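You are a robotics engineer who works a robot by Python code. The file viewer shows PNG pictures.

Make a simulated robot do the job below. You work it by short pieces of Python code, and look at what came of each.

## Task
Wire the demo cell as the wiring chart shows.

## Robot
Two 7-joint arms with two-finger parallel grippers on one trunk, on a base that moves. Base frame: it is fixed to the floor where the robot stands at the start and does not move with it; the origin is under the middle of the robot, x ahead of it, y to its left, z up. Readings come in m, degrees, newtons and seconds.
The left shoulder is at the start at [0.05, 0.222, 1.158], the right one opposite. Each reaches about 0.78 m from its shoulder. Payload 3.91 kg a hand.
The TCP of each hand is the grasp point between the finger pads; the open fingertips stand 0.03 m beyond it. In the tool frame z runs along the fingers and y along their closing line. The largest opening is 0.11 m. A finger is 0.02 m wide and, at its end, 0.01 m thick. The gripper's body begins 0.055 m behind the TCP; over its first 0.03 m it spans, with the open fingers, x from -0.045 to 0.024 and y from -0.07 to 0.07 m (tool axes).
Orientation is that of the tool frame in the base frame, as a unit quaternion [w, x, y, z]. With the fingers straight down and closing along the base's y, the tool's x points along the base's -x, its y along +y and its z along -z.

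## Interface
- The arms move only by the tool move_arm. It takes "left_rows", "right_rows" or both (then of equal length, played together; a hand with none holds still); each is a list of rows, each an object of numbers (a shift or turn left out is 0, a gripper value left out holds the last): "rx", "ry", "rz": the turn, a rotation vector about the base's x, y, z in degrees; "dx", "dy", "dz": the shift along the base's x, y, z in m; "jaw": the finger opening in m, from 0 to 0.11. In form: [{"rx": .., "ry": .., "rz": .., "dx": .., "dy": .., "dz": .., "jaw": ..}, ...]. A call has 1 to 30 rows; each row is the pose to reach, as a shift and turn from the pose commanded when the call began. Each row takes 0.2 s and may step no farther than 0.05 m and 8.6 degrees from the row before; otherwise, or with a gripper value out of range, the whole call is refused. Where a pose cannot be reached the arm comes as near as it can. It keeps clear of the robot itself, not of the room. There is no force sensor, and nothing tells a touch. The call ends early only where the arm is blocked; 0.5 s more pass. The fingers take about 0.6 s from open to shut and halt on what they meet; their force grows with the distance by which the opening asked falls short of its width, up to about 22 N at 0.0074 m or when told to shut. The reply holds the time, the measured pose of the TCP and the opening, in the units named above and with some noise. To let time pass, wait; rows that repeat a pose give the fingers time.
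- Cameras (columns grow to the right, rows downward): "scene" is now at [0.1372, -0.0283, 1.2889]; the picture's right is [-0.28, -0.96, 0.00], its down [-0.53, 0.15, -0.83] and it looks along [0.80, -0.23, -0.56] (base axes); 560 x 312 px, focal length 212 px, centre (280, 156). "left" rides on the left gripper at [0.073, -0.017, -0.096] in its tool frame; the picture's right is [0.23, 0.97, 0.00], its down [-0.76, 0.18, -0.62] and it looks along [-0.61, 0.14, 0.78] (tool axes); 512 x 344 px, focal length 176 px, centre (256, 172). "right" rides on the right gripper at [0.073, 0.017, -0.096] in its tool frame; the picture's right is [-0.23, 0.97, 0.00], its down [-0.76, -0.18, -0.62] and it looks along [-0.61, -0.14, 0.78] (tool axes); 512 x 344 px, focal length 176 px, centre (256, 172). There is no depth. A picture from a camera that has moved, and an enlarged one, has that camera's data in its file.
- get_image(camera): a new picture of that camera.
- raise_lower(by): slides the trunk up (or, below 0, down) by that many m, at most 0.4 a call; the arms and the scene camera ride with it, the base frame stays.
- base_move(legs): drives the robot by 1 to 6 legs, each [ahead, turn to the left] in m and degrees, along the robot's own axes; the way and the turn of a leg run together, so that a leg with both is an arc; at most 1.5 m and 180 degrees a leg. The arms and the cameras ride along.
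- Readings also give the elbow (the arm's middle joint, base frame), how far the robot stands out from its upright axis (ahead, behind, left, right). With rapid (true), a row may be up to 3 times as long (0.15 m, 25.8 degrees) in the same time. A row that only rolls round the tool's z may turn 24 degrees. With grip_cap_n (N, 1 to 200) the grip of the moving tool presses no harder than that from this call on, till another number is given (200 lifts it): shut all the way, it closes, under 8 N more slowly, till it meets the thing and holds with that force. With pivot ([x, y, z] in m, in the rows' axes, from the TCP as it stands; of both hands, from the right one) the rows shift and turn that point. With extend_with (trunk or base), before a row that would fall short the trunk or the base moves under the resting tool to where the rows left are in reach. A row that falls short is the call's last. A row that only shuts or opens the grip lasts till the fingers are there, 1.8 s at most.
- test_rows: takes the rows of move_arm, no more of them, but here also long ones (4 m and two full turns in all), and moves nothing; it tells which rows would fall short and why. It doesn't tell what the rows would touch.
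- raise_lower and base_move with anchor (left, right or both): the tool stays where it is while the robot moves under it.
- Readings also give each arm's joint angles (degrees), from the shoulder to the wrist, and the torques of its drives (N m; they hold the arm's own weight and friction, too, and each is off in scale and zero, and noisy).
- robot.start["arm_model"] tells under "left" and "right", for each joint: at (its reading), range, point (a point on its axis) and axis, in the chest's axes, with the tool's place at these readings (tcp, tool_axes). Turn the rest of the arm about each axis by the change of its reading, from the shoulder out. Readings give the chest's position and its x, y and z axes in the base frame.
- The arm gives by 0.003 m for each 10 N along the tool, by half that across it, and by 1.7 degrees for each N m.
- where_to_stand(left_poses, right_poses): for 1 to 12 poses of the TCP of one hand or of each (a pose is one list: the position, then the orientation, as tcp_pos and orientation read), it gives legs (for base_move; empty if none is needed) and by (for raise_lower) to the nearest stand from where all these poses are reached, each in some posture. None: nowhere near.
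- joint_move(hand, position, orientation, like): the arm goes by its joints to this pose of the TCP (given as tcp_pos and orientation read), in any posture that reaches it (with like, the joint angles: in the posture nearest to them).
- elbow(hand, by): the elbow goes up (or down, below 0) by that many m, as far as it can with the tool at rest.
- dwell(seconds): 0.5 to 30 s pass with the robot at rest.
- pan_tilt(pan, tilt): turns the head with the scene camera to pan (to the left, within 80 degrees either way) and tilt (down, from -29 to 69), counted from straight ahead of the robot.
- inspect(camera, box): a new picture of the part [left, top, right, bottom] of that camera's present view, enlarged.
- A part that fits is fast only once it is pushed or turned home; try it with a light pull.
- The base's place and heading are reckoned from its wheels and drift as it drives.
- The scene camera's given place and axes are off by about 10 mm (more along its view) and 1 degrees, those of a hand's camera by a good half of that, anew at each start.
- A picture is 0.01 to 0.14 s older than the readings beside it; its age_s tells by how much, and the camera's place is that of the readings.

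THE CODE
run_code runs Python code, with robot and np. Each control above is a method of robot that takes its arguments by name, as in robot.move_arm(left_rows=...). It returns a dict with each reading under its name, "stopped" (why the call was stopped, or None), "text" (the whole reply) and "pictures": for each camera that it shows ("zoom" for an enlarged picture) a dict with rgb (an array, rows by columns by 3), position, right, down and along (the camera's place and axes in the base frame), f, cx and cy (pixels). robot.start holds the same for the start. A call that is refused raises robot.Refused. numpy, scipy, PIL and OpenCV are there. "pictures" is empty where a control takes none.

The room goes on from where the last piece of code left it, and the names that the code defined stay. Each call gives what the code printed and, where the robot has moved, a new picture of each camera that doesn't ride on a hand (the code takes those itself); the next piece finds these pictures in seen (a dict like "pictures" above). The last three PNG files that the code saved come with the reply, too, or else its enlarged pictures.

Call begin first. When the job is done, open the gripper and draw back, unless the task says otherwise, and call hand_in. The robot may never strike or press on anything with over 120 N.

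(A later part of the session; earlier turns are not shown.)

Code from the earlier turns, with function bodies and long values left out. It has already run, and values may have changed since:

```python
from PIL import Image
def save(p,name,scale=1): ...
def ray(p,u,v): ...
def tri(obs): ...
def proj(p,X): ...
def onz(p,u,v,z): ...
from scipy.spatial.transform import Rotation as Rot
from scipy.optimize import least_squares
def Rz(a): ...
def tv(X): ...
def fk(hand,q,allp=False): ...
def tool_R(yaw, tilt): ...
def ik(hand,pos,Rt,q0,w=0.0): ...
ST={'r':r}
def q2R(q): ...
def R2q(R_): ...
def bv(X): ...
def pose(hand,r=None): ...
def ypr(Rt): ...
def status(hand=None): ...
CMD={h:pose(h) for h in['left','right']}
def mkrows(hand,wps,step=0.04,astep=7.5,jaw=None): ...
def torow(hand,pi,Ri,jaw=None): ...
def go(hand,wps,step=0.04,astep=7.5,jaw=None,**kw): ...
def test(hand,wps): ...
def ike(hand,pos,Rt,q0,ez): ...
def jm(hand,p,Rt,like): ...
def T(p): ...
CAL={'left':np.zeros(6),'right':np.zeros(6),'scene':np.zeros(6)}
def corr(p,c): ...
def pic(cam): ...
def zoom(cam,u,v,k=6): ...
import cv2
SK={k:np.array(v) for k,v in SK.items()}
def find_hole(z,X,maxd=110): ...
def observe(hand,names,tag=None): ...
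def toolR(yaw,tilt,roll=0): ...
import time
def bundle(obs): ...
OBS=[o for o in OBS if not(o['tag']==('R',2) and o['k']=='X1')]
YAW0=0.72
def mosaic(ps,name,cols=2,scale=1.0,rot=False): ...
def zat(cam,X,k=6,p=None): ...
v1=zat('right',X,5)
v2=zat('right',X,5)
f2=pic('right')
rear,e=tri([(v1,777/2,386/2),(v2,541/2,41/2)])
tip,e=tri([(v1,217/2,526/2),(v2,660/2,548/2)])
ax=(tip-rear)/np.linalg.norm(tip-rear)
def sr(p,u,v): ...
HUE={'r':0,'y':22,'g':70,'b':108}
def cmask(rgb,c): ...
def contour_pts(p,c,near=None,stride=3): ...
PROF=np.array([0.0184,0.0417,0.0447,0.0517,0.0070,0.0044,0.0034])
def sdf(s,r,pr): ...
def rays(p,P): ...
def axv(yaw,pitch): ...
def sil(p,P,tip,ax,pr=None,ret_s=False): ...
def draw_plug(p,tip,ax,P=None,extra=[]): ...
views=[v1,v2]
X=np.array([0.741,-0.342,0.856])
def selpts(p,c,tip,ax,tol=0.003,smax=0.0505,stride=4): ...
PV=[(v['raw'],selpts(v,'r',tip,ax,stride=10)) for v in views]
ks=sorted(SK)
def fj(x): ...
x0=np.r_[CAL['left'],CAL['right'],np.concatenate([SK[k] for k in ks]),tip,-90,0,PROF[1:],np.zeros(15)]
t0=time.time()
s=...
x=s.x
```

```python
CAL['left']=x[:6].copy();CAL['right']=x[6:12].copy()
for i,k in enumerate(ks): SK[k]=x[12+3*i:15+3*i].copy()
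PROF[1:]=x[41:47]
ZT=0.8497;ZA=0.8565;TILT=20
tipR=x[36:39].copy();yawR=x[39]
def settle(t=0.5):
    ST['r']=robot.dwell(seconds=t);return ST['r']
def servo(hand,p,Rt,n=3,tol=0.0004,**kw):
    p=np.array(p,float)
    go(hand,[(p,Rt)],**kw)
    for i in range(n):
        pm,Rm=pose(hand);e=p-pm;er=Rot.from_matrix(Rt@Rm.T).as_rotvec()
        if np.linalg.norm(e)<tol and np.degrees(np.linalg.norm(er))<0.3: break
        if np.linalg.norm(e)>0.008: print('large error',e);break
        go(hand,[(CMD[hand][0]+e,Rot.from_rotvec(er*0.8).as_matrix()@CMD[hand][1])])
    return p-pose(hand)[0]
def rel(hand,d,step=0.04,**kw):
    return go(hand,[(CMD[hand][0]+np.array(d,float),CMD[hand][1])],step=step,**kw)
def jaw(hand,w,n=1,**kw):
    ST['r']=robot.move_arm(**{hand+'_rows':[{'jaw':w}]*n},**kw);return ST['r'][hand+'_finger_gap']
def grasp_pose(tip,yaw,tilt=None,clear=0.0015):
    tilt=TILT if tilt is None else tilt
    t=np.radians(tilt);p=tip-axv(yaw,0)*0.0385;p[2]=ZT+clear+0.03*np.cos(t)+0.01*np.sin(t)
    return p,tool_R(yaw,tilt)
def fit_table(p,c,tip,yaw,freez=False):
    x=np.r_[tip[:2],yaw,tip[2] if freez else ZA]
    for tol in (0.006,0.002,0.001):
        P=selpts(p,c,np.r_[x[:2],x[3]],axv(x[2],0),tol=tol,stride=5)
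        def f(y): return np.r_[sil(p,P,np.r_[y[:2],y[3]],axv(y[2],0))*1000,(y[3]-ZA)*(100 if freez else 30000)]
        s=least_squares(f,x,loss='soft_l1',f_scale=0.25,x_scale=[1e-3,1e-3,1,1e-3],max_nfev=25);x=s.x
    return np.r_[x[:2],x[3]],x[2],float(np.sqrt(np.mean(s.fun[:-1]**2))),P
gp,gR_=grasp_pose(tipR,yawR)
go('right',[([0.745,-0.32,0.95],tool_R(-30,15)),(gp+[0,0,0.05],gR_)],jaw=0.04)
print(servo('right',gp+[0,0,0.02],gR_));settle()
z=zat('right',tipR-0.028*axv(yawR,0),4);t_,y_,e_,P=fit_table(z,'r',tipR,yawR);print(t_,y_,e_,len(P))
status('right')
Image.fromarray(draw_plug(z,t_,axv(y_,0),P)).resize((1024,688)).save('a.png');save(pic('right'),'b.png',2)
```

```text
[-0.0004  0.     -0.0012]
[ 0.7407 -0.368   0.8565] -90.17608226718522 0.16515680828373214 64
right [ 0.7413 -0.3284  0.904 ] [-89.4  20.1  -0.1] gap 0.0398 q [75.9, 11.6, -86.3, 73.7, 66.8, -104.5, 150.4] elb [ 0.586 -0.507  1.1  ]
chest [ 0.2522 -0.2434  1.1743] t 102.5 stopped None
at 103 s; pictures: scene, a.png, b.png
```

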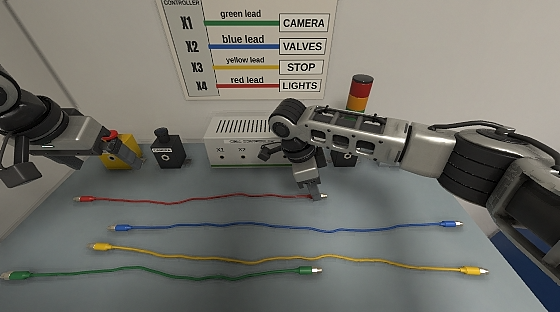

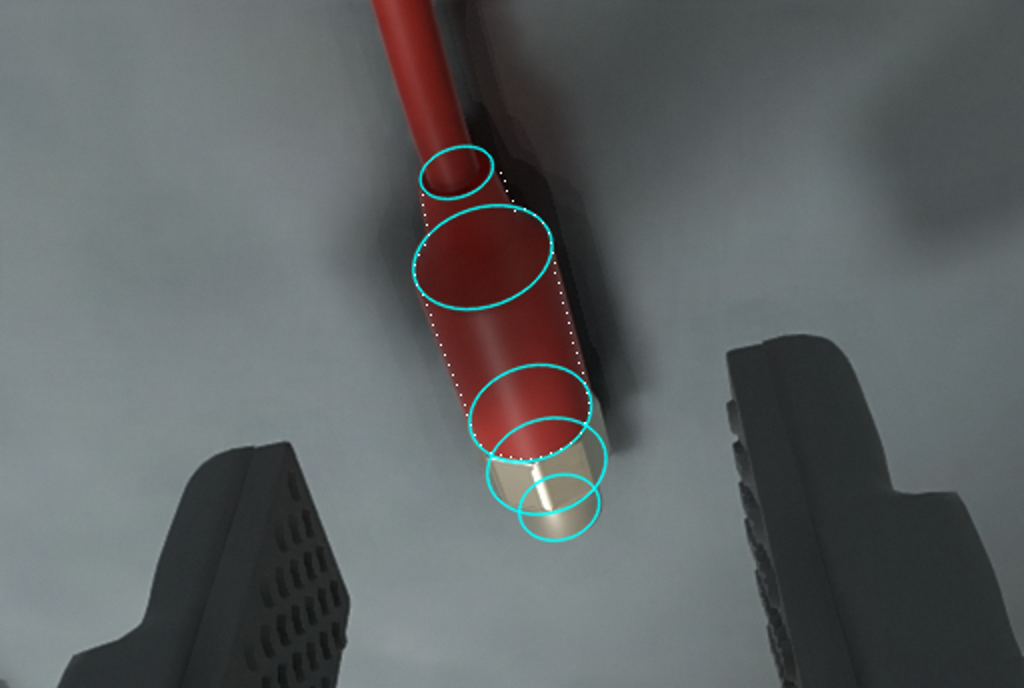

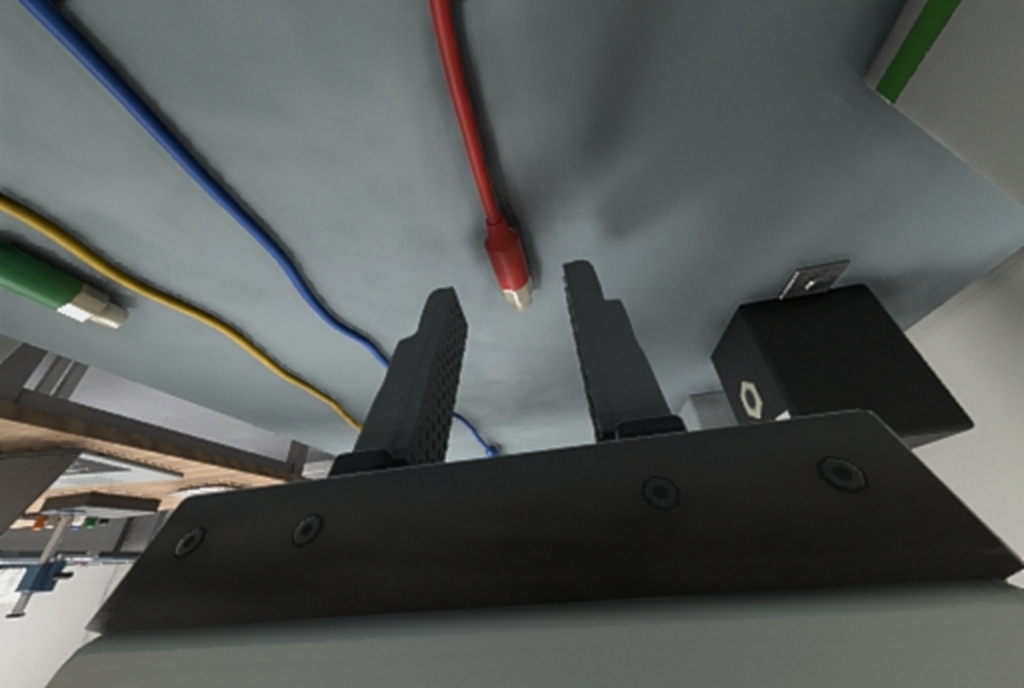

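```python
tipR=(tipR+t_)/2;yawR=-89.9
gp,gR_=grasp_pose(tipR,yawR)
off=CMD['right'][0]-pose('right')[0];print('off',off)
go('right',[(gp+[0,0,0.004]+off,CMD['right'][1])],step=0.01)
print(pose('right')[0]-gp)
rel('right',gp-pose('right')[0]);settle()
print(pose('right')[0]-gp)
z0=zat('right',tipR-0.028*axv(yawR,0),5);t_,y_,e_,P=fit_table(z0,'r',tipR,yawR);print(t_,y_,e_,len(P))
print(jaw('right',0.0));settle();status('right')
z1=zat('right',tipR-0.028*axv(yawR,0),6)
mosaic([draw_plug(z0,t_,axv(y_,0),P),draw_plug(z1,t_,axv(y_,0))],'a.png',scale=1.3);save(z1,'b.png',2)
```

```text
off [-0.0008 -0.0001 -0.0003]
[ 0.     -0.0019  0.0038]
[-0.0003  0.0022 -0.0005]
[ 0.7407 -0.3675  0.8565] -90.12337940412888 0.16947992081459975 78
0.0131
right [ 0.7406 -0.3268  0.8822] [-90.   20.1  -0. ] gap 0.0131 q [73.8, 10.9, -87.1, 71.9, 65.2, -102.6, 150.5] elb [ 0.586 -0.504  1.09 ]
chest [ 0.2522 -0.2434  1.1743] t 105.3 stopped None
at 105 s; pictures: scene, a.png, b.png
```

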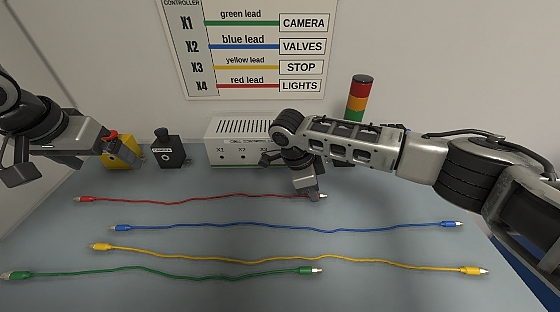

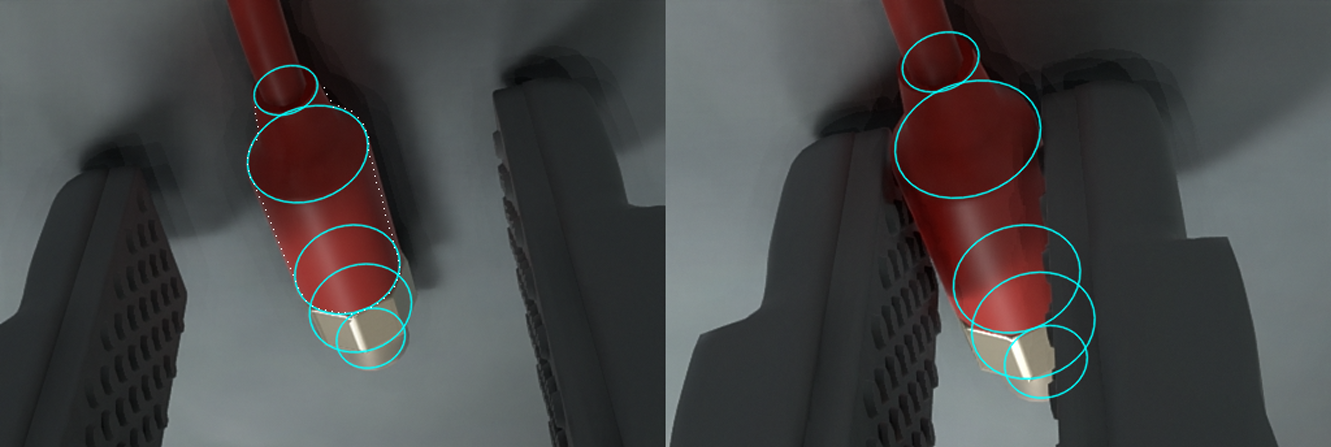

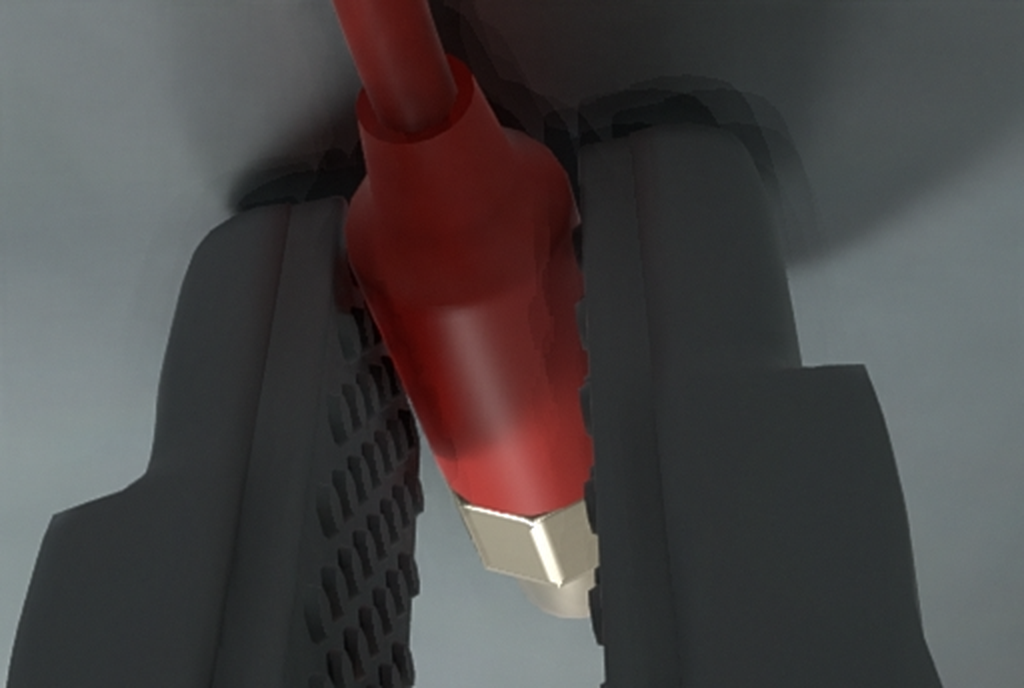

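```python
def Mcam(p): return np.array([p['right'],p['down'],p['along']]).T
def to_cam(p,tip,ax): M=Mcam(p);return M.T@(tip-p['position']),M.T@ax
def from_cam(p,tc,ac): M=Mcam(p);return p['position']+M@tc,M@ac
def yp(ax): return np.degrees([np.arctan2(ax[1],ax[0]),np.arcsin(ax[2])])
def fit_hand(hand,p,c,tip,ax,sp=0.0015,sa=2.0):
    pt,Rt=pose(hand);sg=1 if hand=='right' else -1
    a=np.array(proj(p,pt+Rt@[0.01,sg*0.0065,0.03]));b=np.array(proj(p,pt+Rt@[0.01,sg*0.0065,0.0]))
    n=np.array([-(b-a)[1],(b-a)[0]]);n/=np.linalg.norm(n)
    if (np.array(proj(p,pt+Rt@[0.01,0,0.02]))-a)@n<0: n=-n
    x0=np.r_[tip,yp(ax)];x=x0.copy();k=p['f']/1050
    for tol in(0.003,0.001,0.0006):
        P=selpts(p,c,x[:3],axv(*x[3:]),tol=tol,stride=3)
        P=P[((P-a)@n>14*k)|((P-a)@(b-a)<0)]
        def f(y): return np.r_[sil(p,P,y[:3],axv(*y[3:]))*1000/0.4,(y[:3]-x0[:3])/sp,(y[3:]-x0[3:])/sa]
        s=least_squares(f,x,loss='soft_l1',f_scale=0.7,x_scale=[1e-3]*3+[1,1],max_nfev=25);x=s.x
    return x[:3],axv(*x[3:]),float(np.sqrt(np.mean(s.fun[:-5]**2))*0.4),P
def intool(hand,tip,ax):
    pt,Rt=pose(hand);return (Rt.T@(tip-pt)*1000).round(1),yp(tool_R(0,TILT)@Rt.T@ax).round(1)
th,ah,e_,P=fit_hand('right',z1,'r',t_,axv(y_,0));print(th,yp(ah),e_,len(P),intool('right',th,ah))
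HOLD={'right':to_cam(z1,th,ah)}
im0=draw_plug(z1,th,ah,P)
rel('right',[0,0,0.01],step=0.005);rel('right',[0,0,0.03],step=0.015);settle()
def look_hand(hand,c,**kw):
    p=pic(hand);t,a=from_cam(p,*HOLD[hand]);z=zat(hand,t-0.024*a,6,p);t,a=from_cam(z,*HOLD[hand])
    th,ah,e_,P=fit_hand(hand,z,c,t,a,**kw);print('in hand',intool(hand,th,ah),'shift',((th-t)*1000).round(1),'rms',round(e_,2),len(P),'tip',th,yp(ah).round(1))
    return z,th,ah,P
z2,th,ah,P=look_hand('right','r');status('right')
mosaic([im0,draw_plug(z2,th,ah,P)],'a.png',scale=1.4)
```

```text
[ 0.7409 -0.3634  0.8582] [-90.3555  -3.4786] 0.1887922226405493 85 (array([-26.1,   0.3,  35.1]), array([-0.4, -3.6]))
in hand (array([-25.5,  -0.1,  38.9]), array([-0.6, -3.9])) shift [-0.4 -2.5 -1.7] rms 0.2 94 tip [ 0.7408 -0.3649  0.8952] [-90.6  -3.8]
right [ 0.7409 -0.3276  0.9229] [-90.   20.1  -0. ] gap 0.0131 q [76.9, 11.6, -84.3, 74.6, 67.3, -107.2, 150.8] elb [ 0.59  -0.506  1.108]
chest [ 0.2522 -0.2434  1.1743] t 107.9 stopped None
at 108 s; pictures: scene, a.png
```

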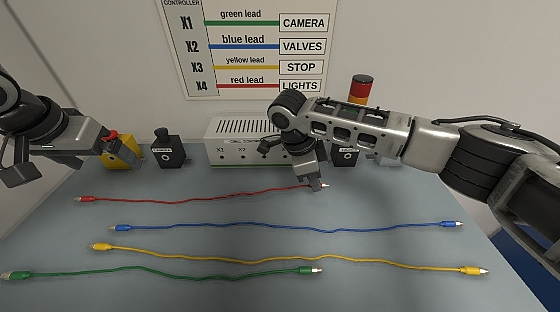

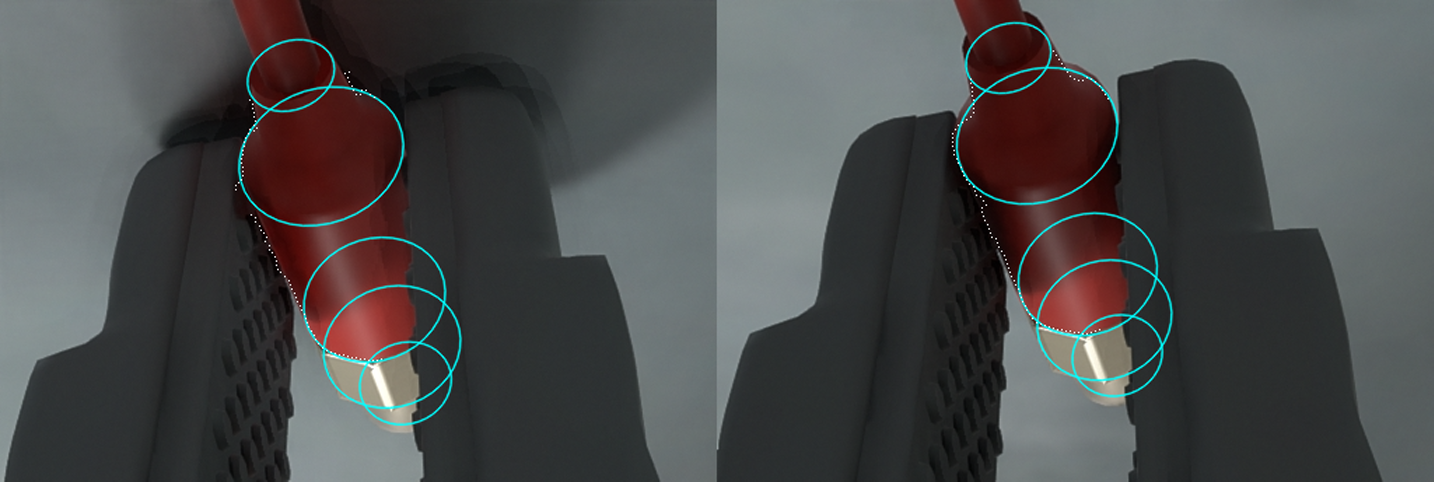

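```python
def warp(p,q,size=None):
    # picture p resampled to the intrinsics of q (same camera)
    k=q['f']/p['f'];A=np.array([[k,0,q['cx']-0.5-k*(p['cx']-0.5)],[0,k,q['cy']-0.5-k*(p['cy']-0.5)]])
    return cv2.warpAffine(p['rgb'],A,size or (q['rgb'].shape[1],q['rgb'].shape[0]),flags=cv2.INTER_CUBIC)
def gam(im,g=0.6): return (255*(im/255.)**g).astype(np.uint8)
t1=t_.copy();t1[0]=0.7406+0.0004
HOLD['right']=to_cam(z1,t1,axv(-90.3,0))
w=warp(z2,z1);q=dict(z1);q['rgb']=gam(w);q1=dict(z1);q1['rgb']=gam(z1['rgb'])
mosaic([draw_plug(q1,t1,axv(-90.3,0)),draw_plug(q,t1,axv(-90.3,0)),q1,q],'a.png',scale=1.3)
tt,aa=from_cam(z2,*HOLD['right']);print(tt,yp(aa))
zs=zat('scene',tt-0.025*aa,6);Image.fromarray(zs['rgb']).resize((1120,624)).save('b.png')
```

```text
[ 0.7413 -0.3666  0.8951] [-90.3182  -0.033 ]
at 108 s; pictures: a.png, b.png
```

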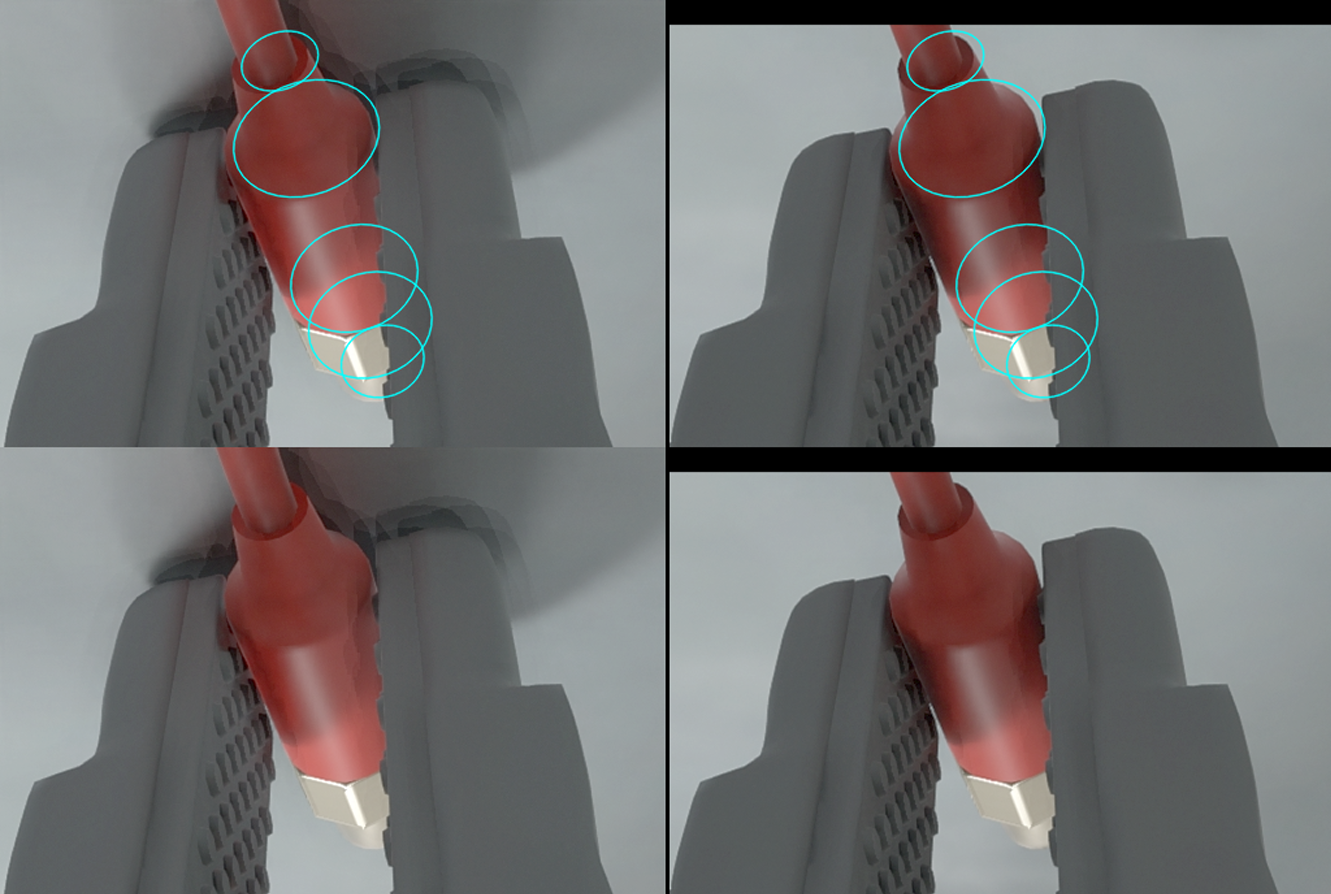

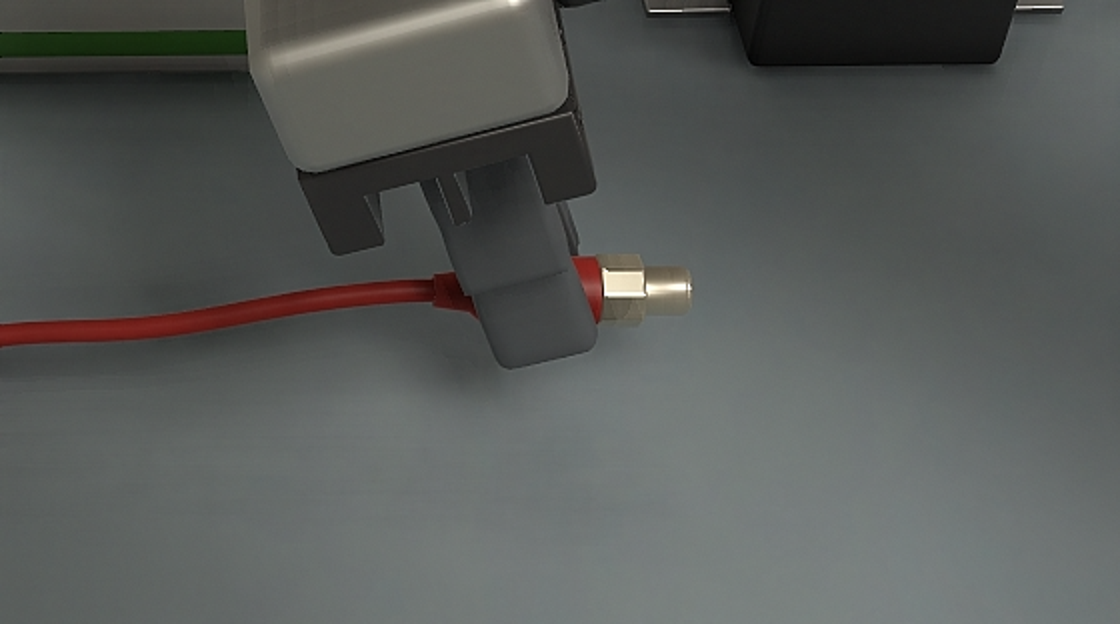

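```python
t1[0]=0.7403
HOLD['right']=to_cam(z1,t1,axv(-90.2,0))
MOUNT={}
def mount(hand,n=4):
    # raw camera pose in the tool frame
    Rs=[];ts=[]
    for i in range(n):
        r=settle();p=pic(hand)['raw'];pt,Rt=pose(hand,r)
        Rs.append(Rt.T@Mcam(p));ts.append(Rt.T@(p['position']-pt))
    return Rot.from_matrix(np.array(Rs)).mean().as_matrix(),np.mean(ts,0),np.std(ts,0)
for h in['left','right']:
    MOUNT[h]=mount(h,5);print(h,MOUNT[h])
def cam_from_tool(hand,pt,Rt):
    M=Rt@MOUNT[hand][0];return corr(dict(position=pt+Rt@MOUNT[hand][1],right=M[:,0],down=M[:,1],along=M[:,2],f=176,cx=256,cy=172),CAL[hand])
def hold_tool(hand):
    return from_cam(cam_from_tool(hand,np.zeros(3),np.eye(3)),*HOLD[hand])
def tipnow(hand,r=None):
    pt,Rt=pose(hand,r);t,a=hold_tool(hand);return pt+Rt@t,Rt@a
AX=axv(YAW0,0);LAT=np.cross([0,0,1],AX);SF=np.array([AX,LAT,[0,0,1.]])
def tool_for(hand,tip,yaw=YAW0,pitch=0):
    t,a=hold_tool(hand);R0=tool_R(yaw,TILT);a0=R0@a;a1=axv(yaw,pitch)
    v=np.cross(a0,a1);Rt=Rot.from_rotvec(v/max(np.linalg.norm(v),1e-9)*np.arcsin(np.linalg.norm(v))).as_matrix()@R0
    return np.array(tip)-Rt@t,Rt
def err(hand,k,r=None):
    t,a=tipnow(hand,r);return (SF@(t-SK[k])*1000).round(1),(yp(a)-[YAW0,0]).round(1)
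print(hold_tool('right'))
p1,R1=tool_for('right',SK['LIGHT']-0.05*AX+[0,0,0.01])
p2,R2=tool_for('right',SK['LIGHT']-0.015*AX)
go('right',[([0.745,-0.38,0.94],tool_R(-50,TILT)),(p1,R1)],step=0.02,astep=5)
go('right',[(p2,R2)],step=0.012)
for i in range(4):
    print(err('right','LIGHT'));settle()
def draw_ins(hand,k,zk=6,g=0.7):
    p=pic(hand);t,a=from_cam(p,*HOLD[hand]);z=zat(hand,t-0.008*a,zk,p);t,a=from_cam(z,*HOLD[hand])
    q=dict(z);q['rgb']=gam(z['rgb'],g);im=draw_plug(q,t,a)
    for rr in (0.0062,):
        pts=np.array([proj(z,SK[k]+rr*(np.cos(b)*LAT+np.sin(b)*np.array([0,0,1.]))) for b in np.linspace(0,2*np.pi,40)])
        cv2.polylines(im,[((pts-0.5)*16).astype(np.int32)],True,(255,0,255),1,cv2.LINE_AA,4)
    return im,q
im,q=draw_ins('right','LIGHT');mosaic([im,q],'a.png',scale=1.5)
```

```text
left (array([[ 0.2314, -0.7626, -0.604 ],
       [ 0.9729,  0.1802,  0.1452],
       [-0.0019, -0.6212,  0.7836]]), array([ 0.0711, -0.0172, -0.0959]), array([0., 0., 0.]))
right (array([[-0.2279, -0.7618, -0.6064],
       [ 0.9737, -0.1765, -0.1443],
       [ 0.003 , -0.6233,  0.782 ]]), array([ 0.0735,  0.0168, -0.0958]), array([0., 0., 0.]))
(array([-0.0271, -0.0003,  0.0396]), array([-0.9389, -0.0039,  0.3442]))
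(array([-14. ,  -0.2,  -0.5]), array([-0. , -0.2]))
(array([-14.2,   1. ,   0.4]), array([-0. , -0.1]))
(array([-14.2,   1. ,   0.2]), array([-0. , -0.1]))
(array([-14.2,   1.1,   0.2]), array([-0. , -0.1]))
at 120 s; pictures: scene, a.png
```

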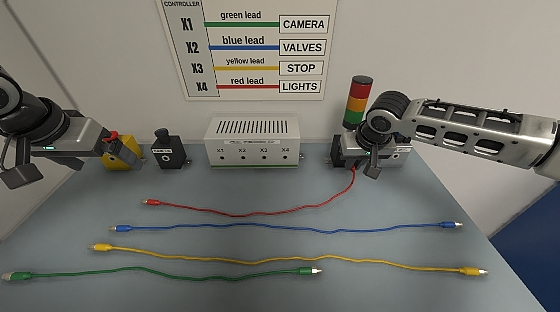

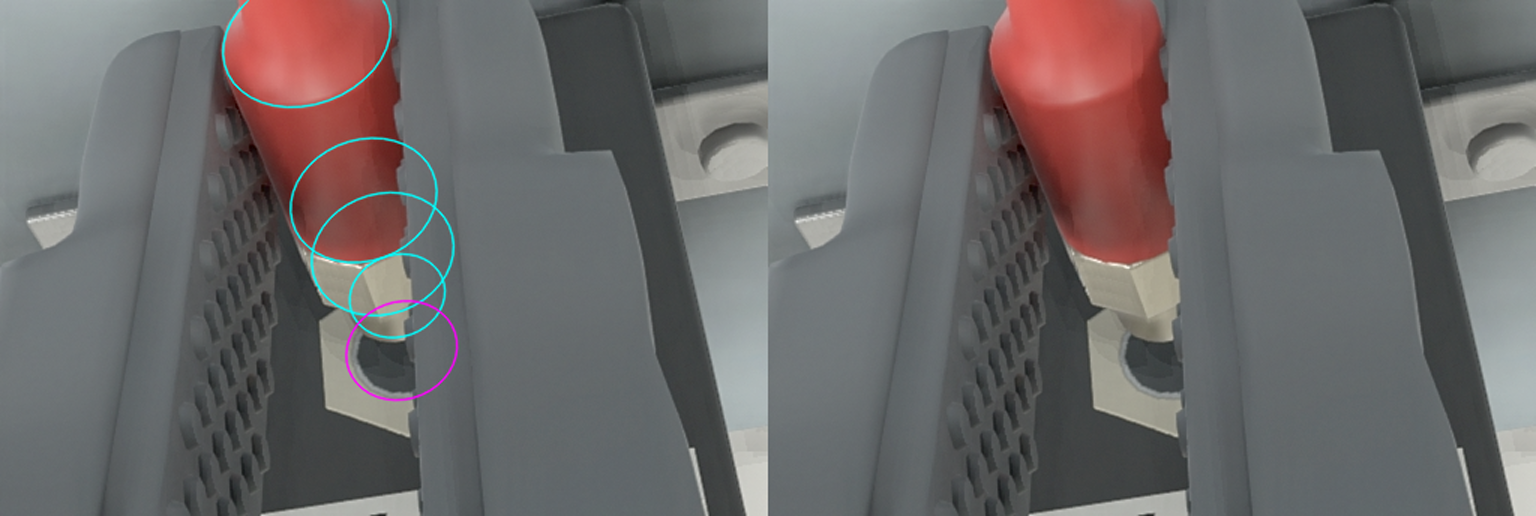

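```python
def align(hand,k,gap,n=5,tol=0.45,bias=(0,0)):
    for i in range(n):
        e,a=err(hand,k);d=np.array([-gap*1000,bias[0],bias[1]])-e
        print('  err',e,a)
        if np.abs(d[1:]).max()<tol and abs(d[0])<1.0: break
        rel(hand,SF.T@(d*np.array([1,0.8,0.8]))/1000,step=0.006);settle(0.7)
    return err(hand,k)
print(align('right','LIGHT',0.003,bias=(0.3,0)))
im,q=draw_ins('right','LIGHT');mosaic([im,q],'a.png',scale=1.5)
zs=zat('scene',SK['LIGHT']-0.02*AX,6);save(zs,'b.png',1.5)
```

```text
err [-14.2   1.1   0.2] [-0.  -0.1]
  err [-2.7 -1.3 -0.3] [-0.  -0.1]
  err [-3.2  0.4 -1.9] [-0.  -0.1]
  err [-3.9  0.   0.8] [-0.  -0.1]
  err [-3.5  0.1  1.2] [-0.  -0.1]
(array([-2.8,  0.7, -0.3]), array([-0. , -0.1]))
at 127 s; pictures: scene, a.png, b.png
```

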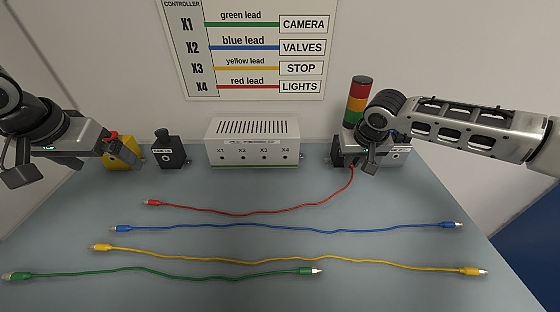

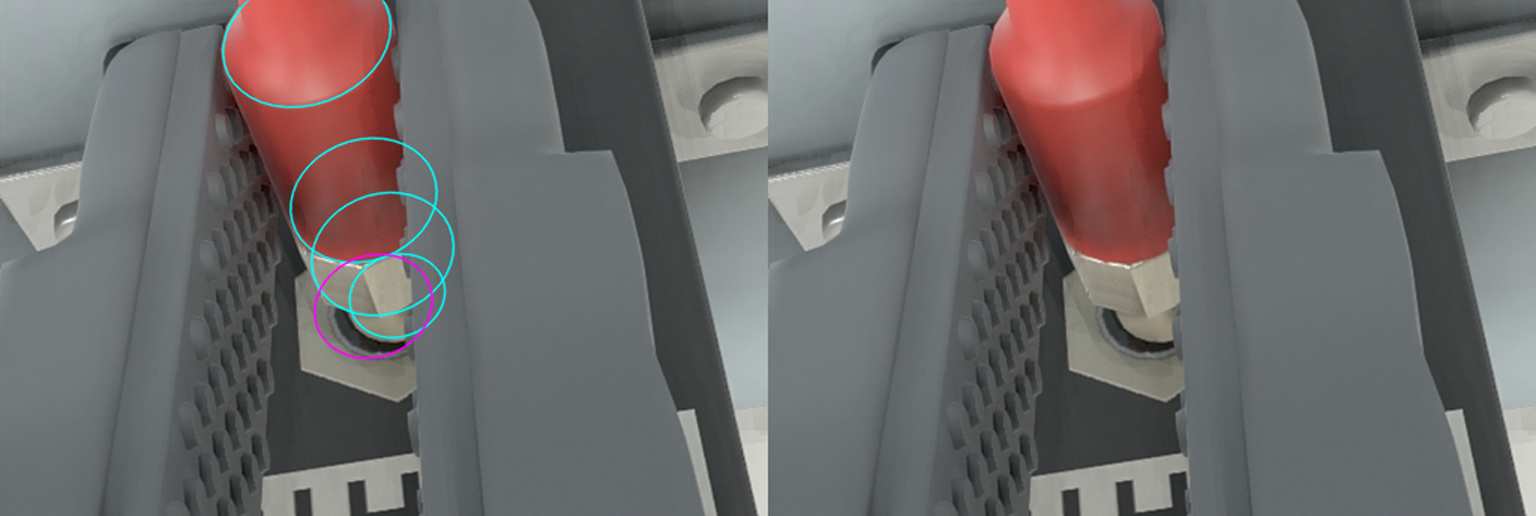

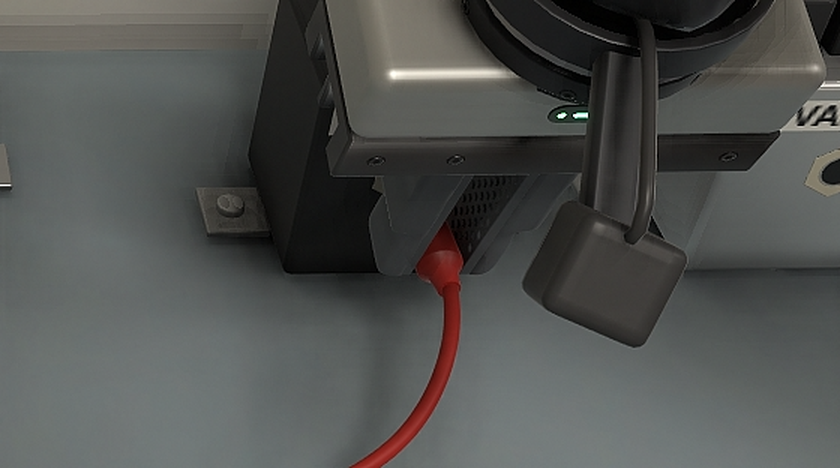

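```python
def errp(hand,k):
    p=pic(hand);t,a=from_cam(p,*HOLD[hand]);return (SF@(t-SK[k])*1000).round(1)
print(errp('right','LIGHT'))
for i in range(8):
    r=settle(0.5);print(r['time'],err('right','LIGHT')[0],errp('right','LIGHT'),r['chest position'],r['robot x, y, heading'],r['chest axes'][0],r['right_joint angles'])
im,q=draw_ins('right','LIGHT');mosaic([im,q],'a.png',scale=1.5)
```

```text
[-2.1  3.   1.1]
127.0 [-2.8  0.7 -0.2] [-2.1  2.9  1.1] [0.189, -0.2965, 1.1762] [0.1894, -0.2909, -13.4] [0.9727, -0.2319, 0.0] [81.0, 39.4, -91.0, 86.7, 67.8, -69.6, 50.5]
127.5 [-2.8  0.6 -0.3] [-2.1  2.9  1.1] [0.189, -0.2965, 1.1762] [0.1894, -0.2909, -13.4] [0.9727, -0.2319, 0.0] [81.0, 39.4, -91.0, 86.7, 67.8, -69.6, 50.5]
128.0 [-2.8  0.6 -0.3] [-2.1  2.8  1.1] [0.189, -0.2965, 1.1762] [0.1894, -0.2909, -13.4] [0.9727, -0.2319, 0.0] [81.0, 39.4, -91.0, 86.7, 67.8, -69.6, 50.5]
128.6 [-2.8  0.6 -0.3] [-2.1  2.8  1.1] [0.189, -0.2965, 1.1762] [0.1894, -0.2909, -13.4] [0.9727, -0.2319, 0.0] [81.0, 39.4, -91.0, 86.7, 67.8, -69.6, 50.5]
129.1 [-2.8  0.6 -0.3] [-2.1  2.9  1.1] [0.189, -0.2965, 1.1762] [0.1894, -0.2909, -13.4] [0.9727, -0.2319, 0.0] [81.0, 39.4, -91.0, 86.7, 67.8, -69.6, 50.5]
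129.6 [-2.8  0.6 -0.3] [-2.1  2.9  1.1] [0.189, -0.2965, 1.1762] [0.1894, -0.2909, -13.4] [0.9727, -0.2319, 0.0] [81.0, 39.4, -91.0, 86.7, 67.8, -69.6, 50.5]
130.1 [-2.8  0.6 -0.3] [-2.1  2.9  1.1] [0.189, -0.2965, 1.1762] [0.1894, -0.2909, -13.4] [0.9727, -0.2319, 0.0] [81.0, 39.4, -91.0, 86.7, 67.8, -69.6, 50.5]
130.6 [-2.8  0.6 -0.3] [-2.1  2.9  1.1] [0.189, -0.2965, 1.1762] [0.1894, -0.2909, -13.4] [0.9727, -0.2319, 0.0] [81.0, 39.4, -91.0, 86.7, 67.8, -69.6, 50.5]
at 131 s; pictures: scene, a.png
```

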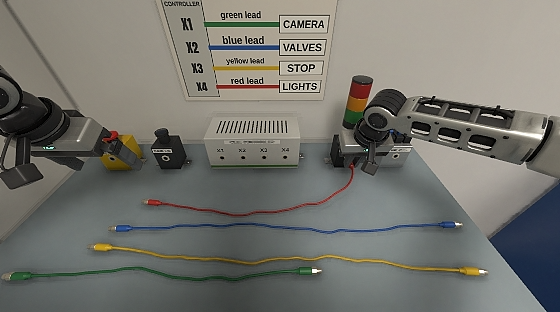

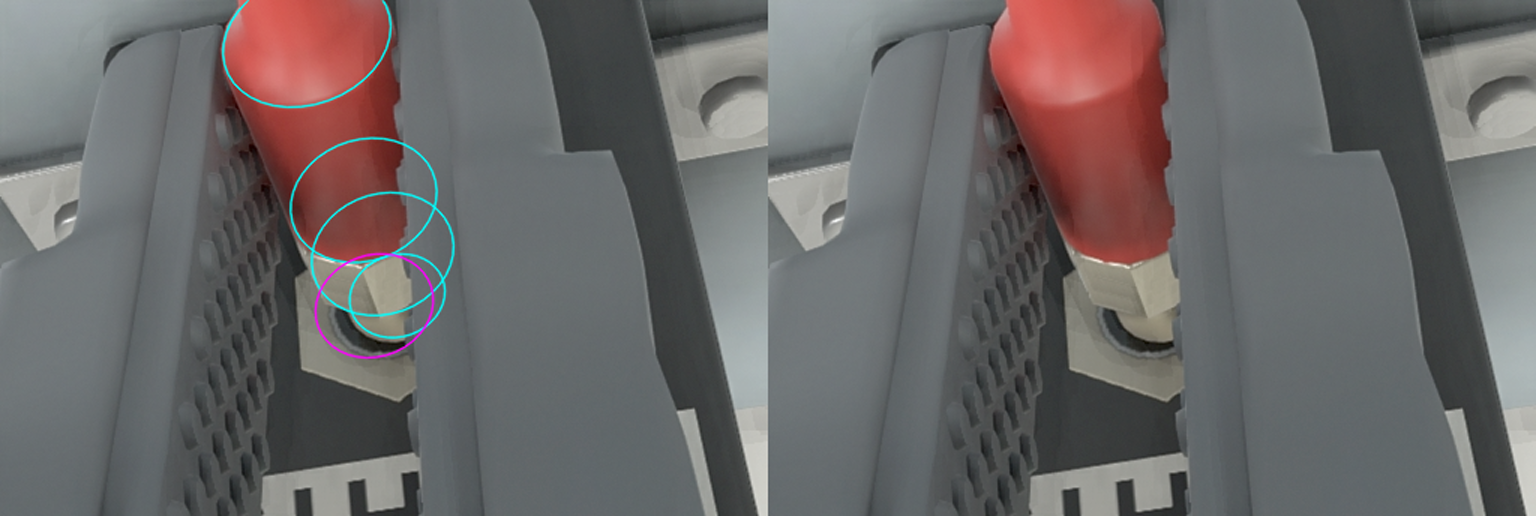

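```python
RES=0.0001;NH=170
def rect(p,C,nh=NH):
    g=(np.arange(-nh,nh+1))*RES;A,B=np.meshgrid(-g,-g)   # as seen from the robot: left is +LAT, up is +z
    X=C[None,None]+A[...,None]*LAT+B[...,None]*np.array([0,0,1.]);d=X-p['position'];zz=d@p['along']
    U=p['cx']+p['f']*(d@p['right'])/zz-0.5;V=p['cy']+p['f']*(d@p['down'])/zz-0.5
    return cv2.remap(p['rgb'],U.astype(np.float32),V.astype(np.float32),cv2.INTER_LINEAR),U,V
zc_=zat('left',SK['CAM'],6);b=find_hole(zc_,SK['CAM']);print(b)
o,d=ray(zc_,b[1],b[2]);C=o+d*((SK['CAM']-o)@AX)/(d@AX)
im,_,_=rect(zc_,C);g=cv2.cvtColor(im,cv2.COLOR_RGB2GRAY)
print(g[NH,NH:NH+140:3]);print(g[NH:NH+140:3,NH])
z=zat('right',SK['LIGHT'],6);im2,_,_=rect(z,SK['LIGHT'])
mosaic([im,im2],'a.png',scale=2)
```

```text
(np.float64(0.016933537776886293), 256.4217529296875, 174.17713928222656, np.float64(0.8929385868395324))
[ 30  30  30  30  30  29  29  31  30  30  30  30  30  30  30  29  30  25  39  96 125 132 154 151 151 151 152 153 152 151 156 143  76  40  42  43  43
  43  43  42  43  43  42  43  42  42  42]
[ 30  29  30  30  30  30  31  29  30  31  30  29  31  30  30  29  28  22  50  97 129 132 150 147 146 146 145 145 144 144 145 145 145 148 150 138  75
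  45  37  40  39  40  40  40  40  41  41]
at 131 s; pictures: a.png
```

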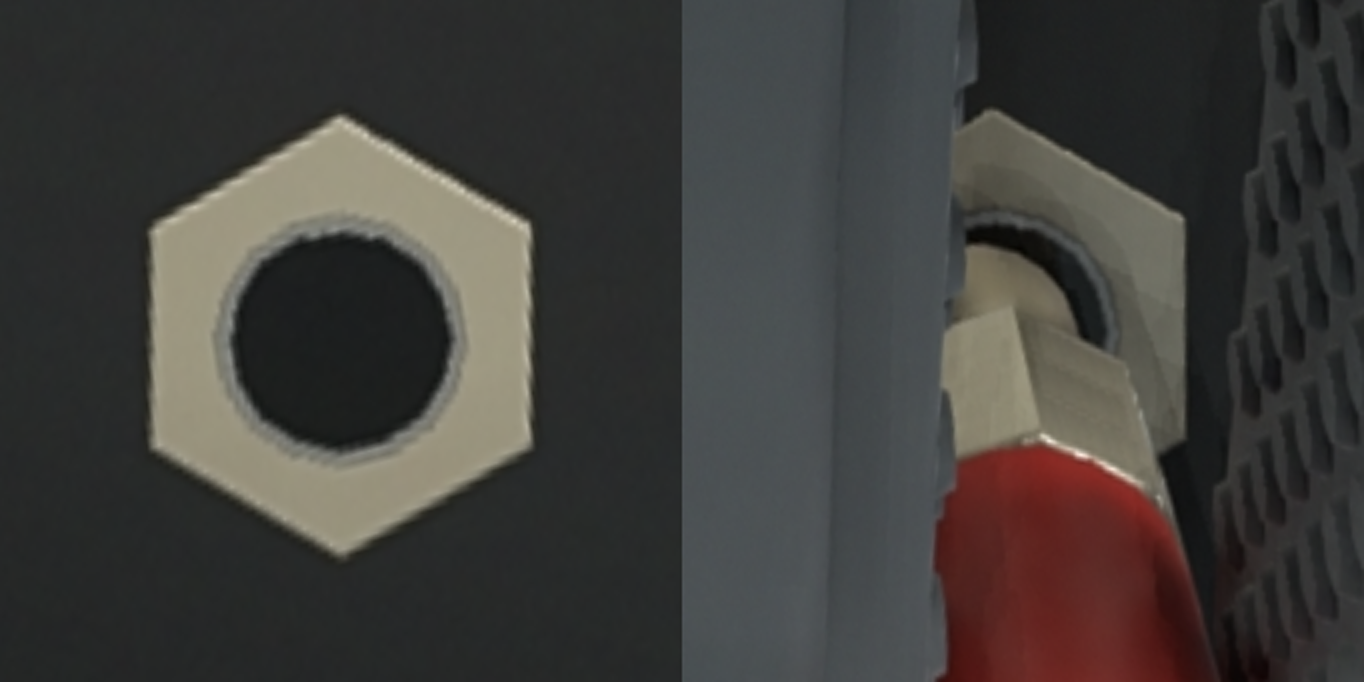

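```python
from scipy.ndimage import map_coordinates
def occl(hand,z):
    m=np.zeros(z['rgb'].shape[:2],np.uint8);t,a=from_cam(z,*HOLD[hand])
    n1=np.cross(a,[0,0,1.]);n1/=np.linalg.norm(n1);n2=np.cross(a,n1)
    ring=lambda s_,r_:[proj(z,t-s_*a+r_*(np.cos(b)*n1+np.sin(b)*n2)) for b in np.linspace(0,2*np.pi,24)]
    for A,B in[((-0.0005,0.0052),(0.01,0.0052)),((0.0085,0.0086),(0.042,0.008))]:
        cv2.fillConvexPoly(m,cv2.convexHull(np.array(ring(*A)+ring(*B),np.float32)).astype(np.int32),1)
    c=cam_from_tool(hand,np.zeros(3),np.eye(3));c.update(f=z['f'],cx=z['cx'],cy=z['cy'])
    for sg in(1,-1):
        pts=[proj(c,np.array([x_,sg*y_,z_])) for x_ in(-0.0105,0.0105) for y_ in(0.0056,0.025) for z_ in(-0.03,0.0305)]
        cv2.fillConvexPoly(m,cv2.convexHull(np.array(pts,np.float32)).astype(np.int32),1)
    return m
_E=[]
for j in range(6):
    an=np.radians(60*j);n=np.array([np.cos(an),np.sin(an)]);tn=np.array([-n[1],n[0]])
    for s_ in np.linspace(-50,50,26): _E.append((*(95*n+s_*tn),*n,0))
for an in np.linspace(0,2*np.pi,120,endpoint=False): _E.append((55.5*np.cos(an),55.5*np.sin(an),np.cos(an),np.sin(an),1))
_E=np.array(_E)
def sock_fit(hand,k,z,rng=45):
    im,U,V=rect(z,SK[k]);m=cv2.remap(occl(hand,z),U.astype(np.float32),V.astype(np.float32),cv2.INTER_NEAREST,borderValue=1)
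    f=np.log(cv2.GaussianBlur(im.astype(np.float32),(0,0),1.6)+12)
    gx=cv2.Sobel(f,cv2.CV_32F,1,0)/8;gy=cv2.Sobel(f,cv2.CV_32F,0,1)/8
    ch=lambda g:np.dstack([g.mean(2),2.5*(g[...,0]-g[...,2])])
    gx,gy=ch(gx),ch(gy);gx[m>0]=0;gy[m>0]=0
    D=np.arange(-rng,rng+1);DX,DY=np.meshgrid(D,D);S_=np.zeros(DX.shape)
    for ex,ey,nx,ny,ty in _E:
        xi=(NH+DX+int(round(ex)));yi=(NH+DY+int(round(ey)));g=gx[yi,xi]*nx+gy[yi,xi]*ny
        S_+=np.sqrt(np.maximum(g[...,0],0)) if ty else np.sqrt(np.linalg.norm(g,axis=2))
    j=np.unravel_index(cv2.GaussianBlur(S_,(0,0),0.8).argmax(),S_.shape);dx,dy=DX[j],DY[j]
    C=SK[k]-dx*RES*LAT-dy*RES*np.array([0,0,1.])
    t,a=from_cam(z,*HOLD[hand]);e=SF@(t-C)*1000
    vis=gam(im,0.7).copy()
    for ex,ey,*_ in _E: vis[int(round(NH+dy+ey)),int(round(NH+dx+ex))]=(255,0,255)
    n1=np.cross(a,[0,0,1.]);n1/=np.linalg.norm(n1);n2=np.cross(a,n1)
    for s_,r_ in[(0.0008,0.0049),(0.0184,0.0069)]:
        pts=[]
        for b in np.linspace(0,2*np.pi,40):
            X=t-s_*a+r_*(np.cos(b)*n1+np.sin(b)*n2);d=X-z['position'];Y=z['position']+d*((SK[k]-z['position'])@AX)/(d@AX)-SK[k]
            pts.append((NH-Y@LAT/RES,NH-Y[2]/RES))
        cv2.polylines(vis,[(np.array(pts)*16).astype(np.int32)],True,(0,255,255),1,cv2.LINE_AA,4)
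    return e,vis
LOG={'left':[],'right':[]}
def cmd_gap(hand,k):
    t,a=hold_tool(hand);return (CMD[hand][0]+CMD[hand][1]@t-SK[k])@AX*1000
def measure(hand,k,log=True):
    c=cam_from_tool(hand,np.zeros(3),np.eye(3));c.update(f=175.5);t,a=hold_tool(hand);u,v=proj(c,t+0.004*a)
    z=zoom(hand,u,v,6);t,a=from_cam(z,*HOLD[hand]);g_pic=(t-SK[k])@AX*1000;g_tcp=err(hand,k)[0][0];gc=cmd_gap(hand,k)
    if log: LOG[hand]+=[g_pic-gc,g_tcp-gc]
    g=gc+np.mean(LOG[hand]) if log else (g_pic+g_tcp)/2
    z['position']=z['position']+AX*(g-g_pic)/1000
    e,vis=sock_fit(hand,k,z);print('  e',e.round(1),'gaps pic/tcp/cmd',round(g_pic,1),g_tcp,round(gc,1),'ang',err(hand,k)[1])
    return e,vis,z
for h,sg in(('left',-1),('right',1)):
    M=np.array([[-sg*0.23,0.97,0],[-0.76,-sg*0.18,-0.62],[-0.61,-sg*0.14,0.78]]).T
    Rm=(MOUNT['right'][0]+np.diag([1,-1,1])@MOUNT['left'][0]@np.diag([-1,1,1]))/2
    if h=='left': Rl=np.diag([1,-1,1])@Rm@np.diag([-1,1,1])
    else: Rr=Rm
MOUNT={'left':(Rl,np.array([0.073,-0.017,-0.096])),'right':(Rr,np.array([0.073,0.017,-0.096]))}
vs=[]
for i in range(3):
    e,vis,z=measure('right','LIGHT');vs.append(vis)
    if np.abs(e[1:]).max()<0.3: break
    rel('right',-SF.T@np.array([0,e[1],e[2]])/1000);settle()
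mosaic(vs,'a.png',cols=3,scale=1.5)
```

```text
e [-2.3  1.3  0.4] gaps pic/tcp/cmd -2.1 -2.5 -2.2 ang [-0.1 -0.1]
  e [-1.6  0.7  0.4] gaps pic/tcp/cmd -0.4 -1.6 -2.2 ang [-0.1 -0.1]
  e [-1.7 -0.3  0.2] gaps pic/tcp/cmd -1.3 -2.1 -2.2 ang [-0.1 -0.1]
at 133 s; pictures: scene, a.png
```

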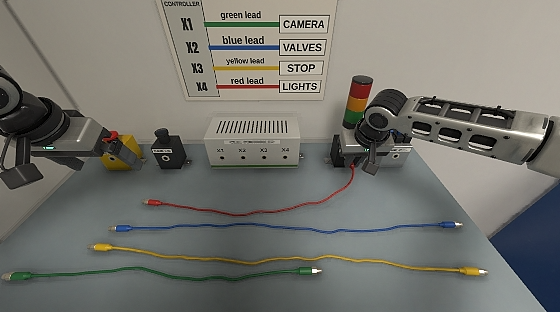

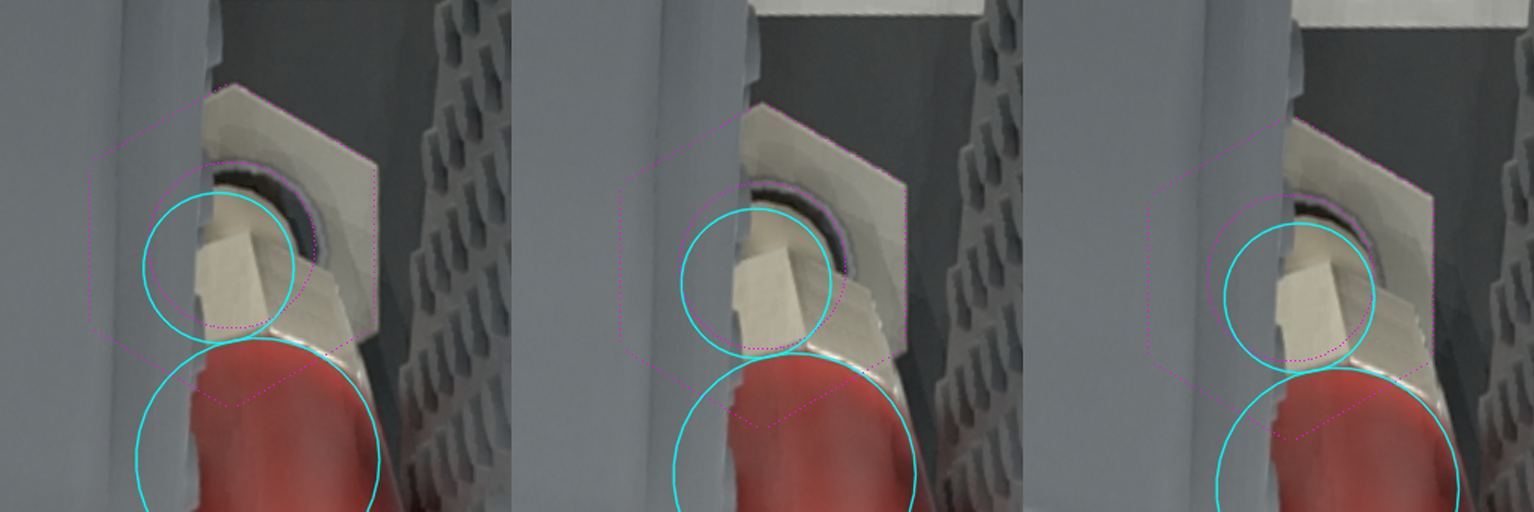

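```python
def tq(hand): return np.array(ST['r'][hand+'_joint torques'])
def Jf(hand):
    q=np.array(ST['r'][hand+'_joint angles'],float);t0_,R0_=fk(hand,q);J=np.zeros((3,7))
    for i in range(7):
        q2=q.copy();q2[i]+=0.01;J[:,i]=(fk(hand,q2)[0]-t0_)/np.radians(0.01)
    return J
def push(hand,k,steps):
    vs=[];t0_=tq(hand)
    for d in steps:
        rel(hand,AX*d/1000,step=0.002);settle()
        e,vis,z=measure(hand,k,log=False);vs.append(vis)
        F=np.linalg.lstsq(Jf(hand).T[:4],(tq(hand)-t0_)[:4],rcond=None)[0];print('     F~',F.round(0),'gap',ST['r'][hand+'_finger_gap'])
    return vs,z
vs,z=push('right','LIGHT',[2.5,2.5,2.5])
mosaic(vs,'a.png',cols=3,scale=1.5)
```

```text
e [ 0.7  0.3 -0.3] gaps pic/tcp/cmd 1.5 0.0 0.3 ang [ 0.  -0.3]
     F~ [4. 0. 1.] gap 0.0134
  e [ 2.3  0.1 -0.7] gaps pic/tcp/cmd 2.2 2.4 2.8 ang [ 0.  -0.4]
     F~ [3. 0. 3.] gap 0.0134
  e [ 4.  -0.  -0.6] gaps pic/tcp/cmd 4.4 3.7 5.3 ang [-0.1 -0.5]
     F~ [ 6. -0.  1.] gap 0.0134
at 136 s; pictures: scene, a.png
```

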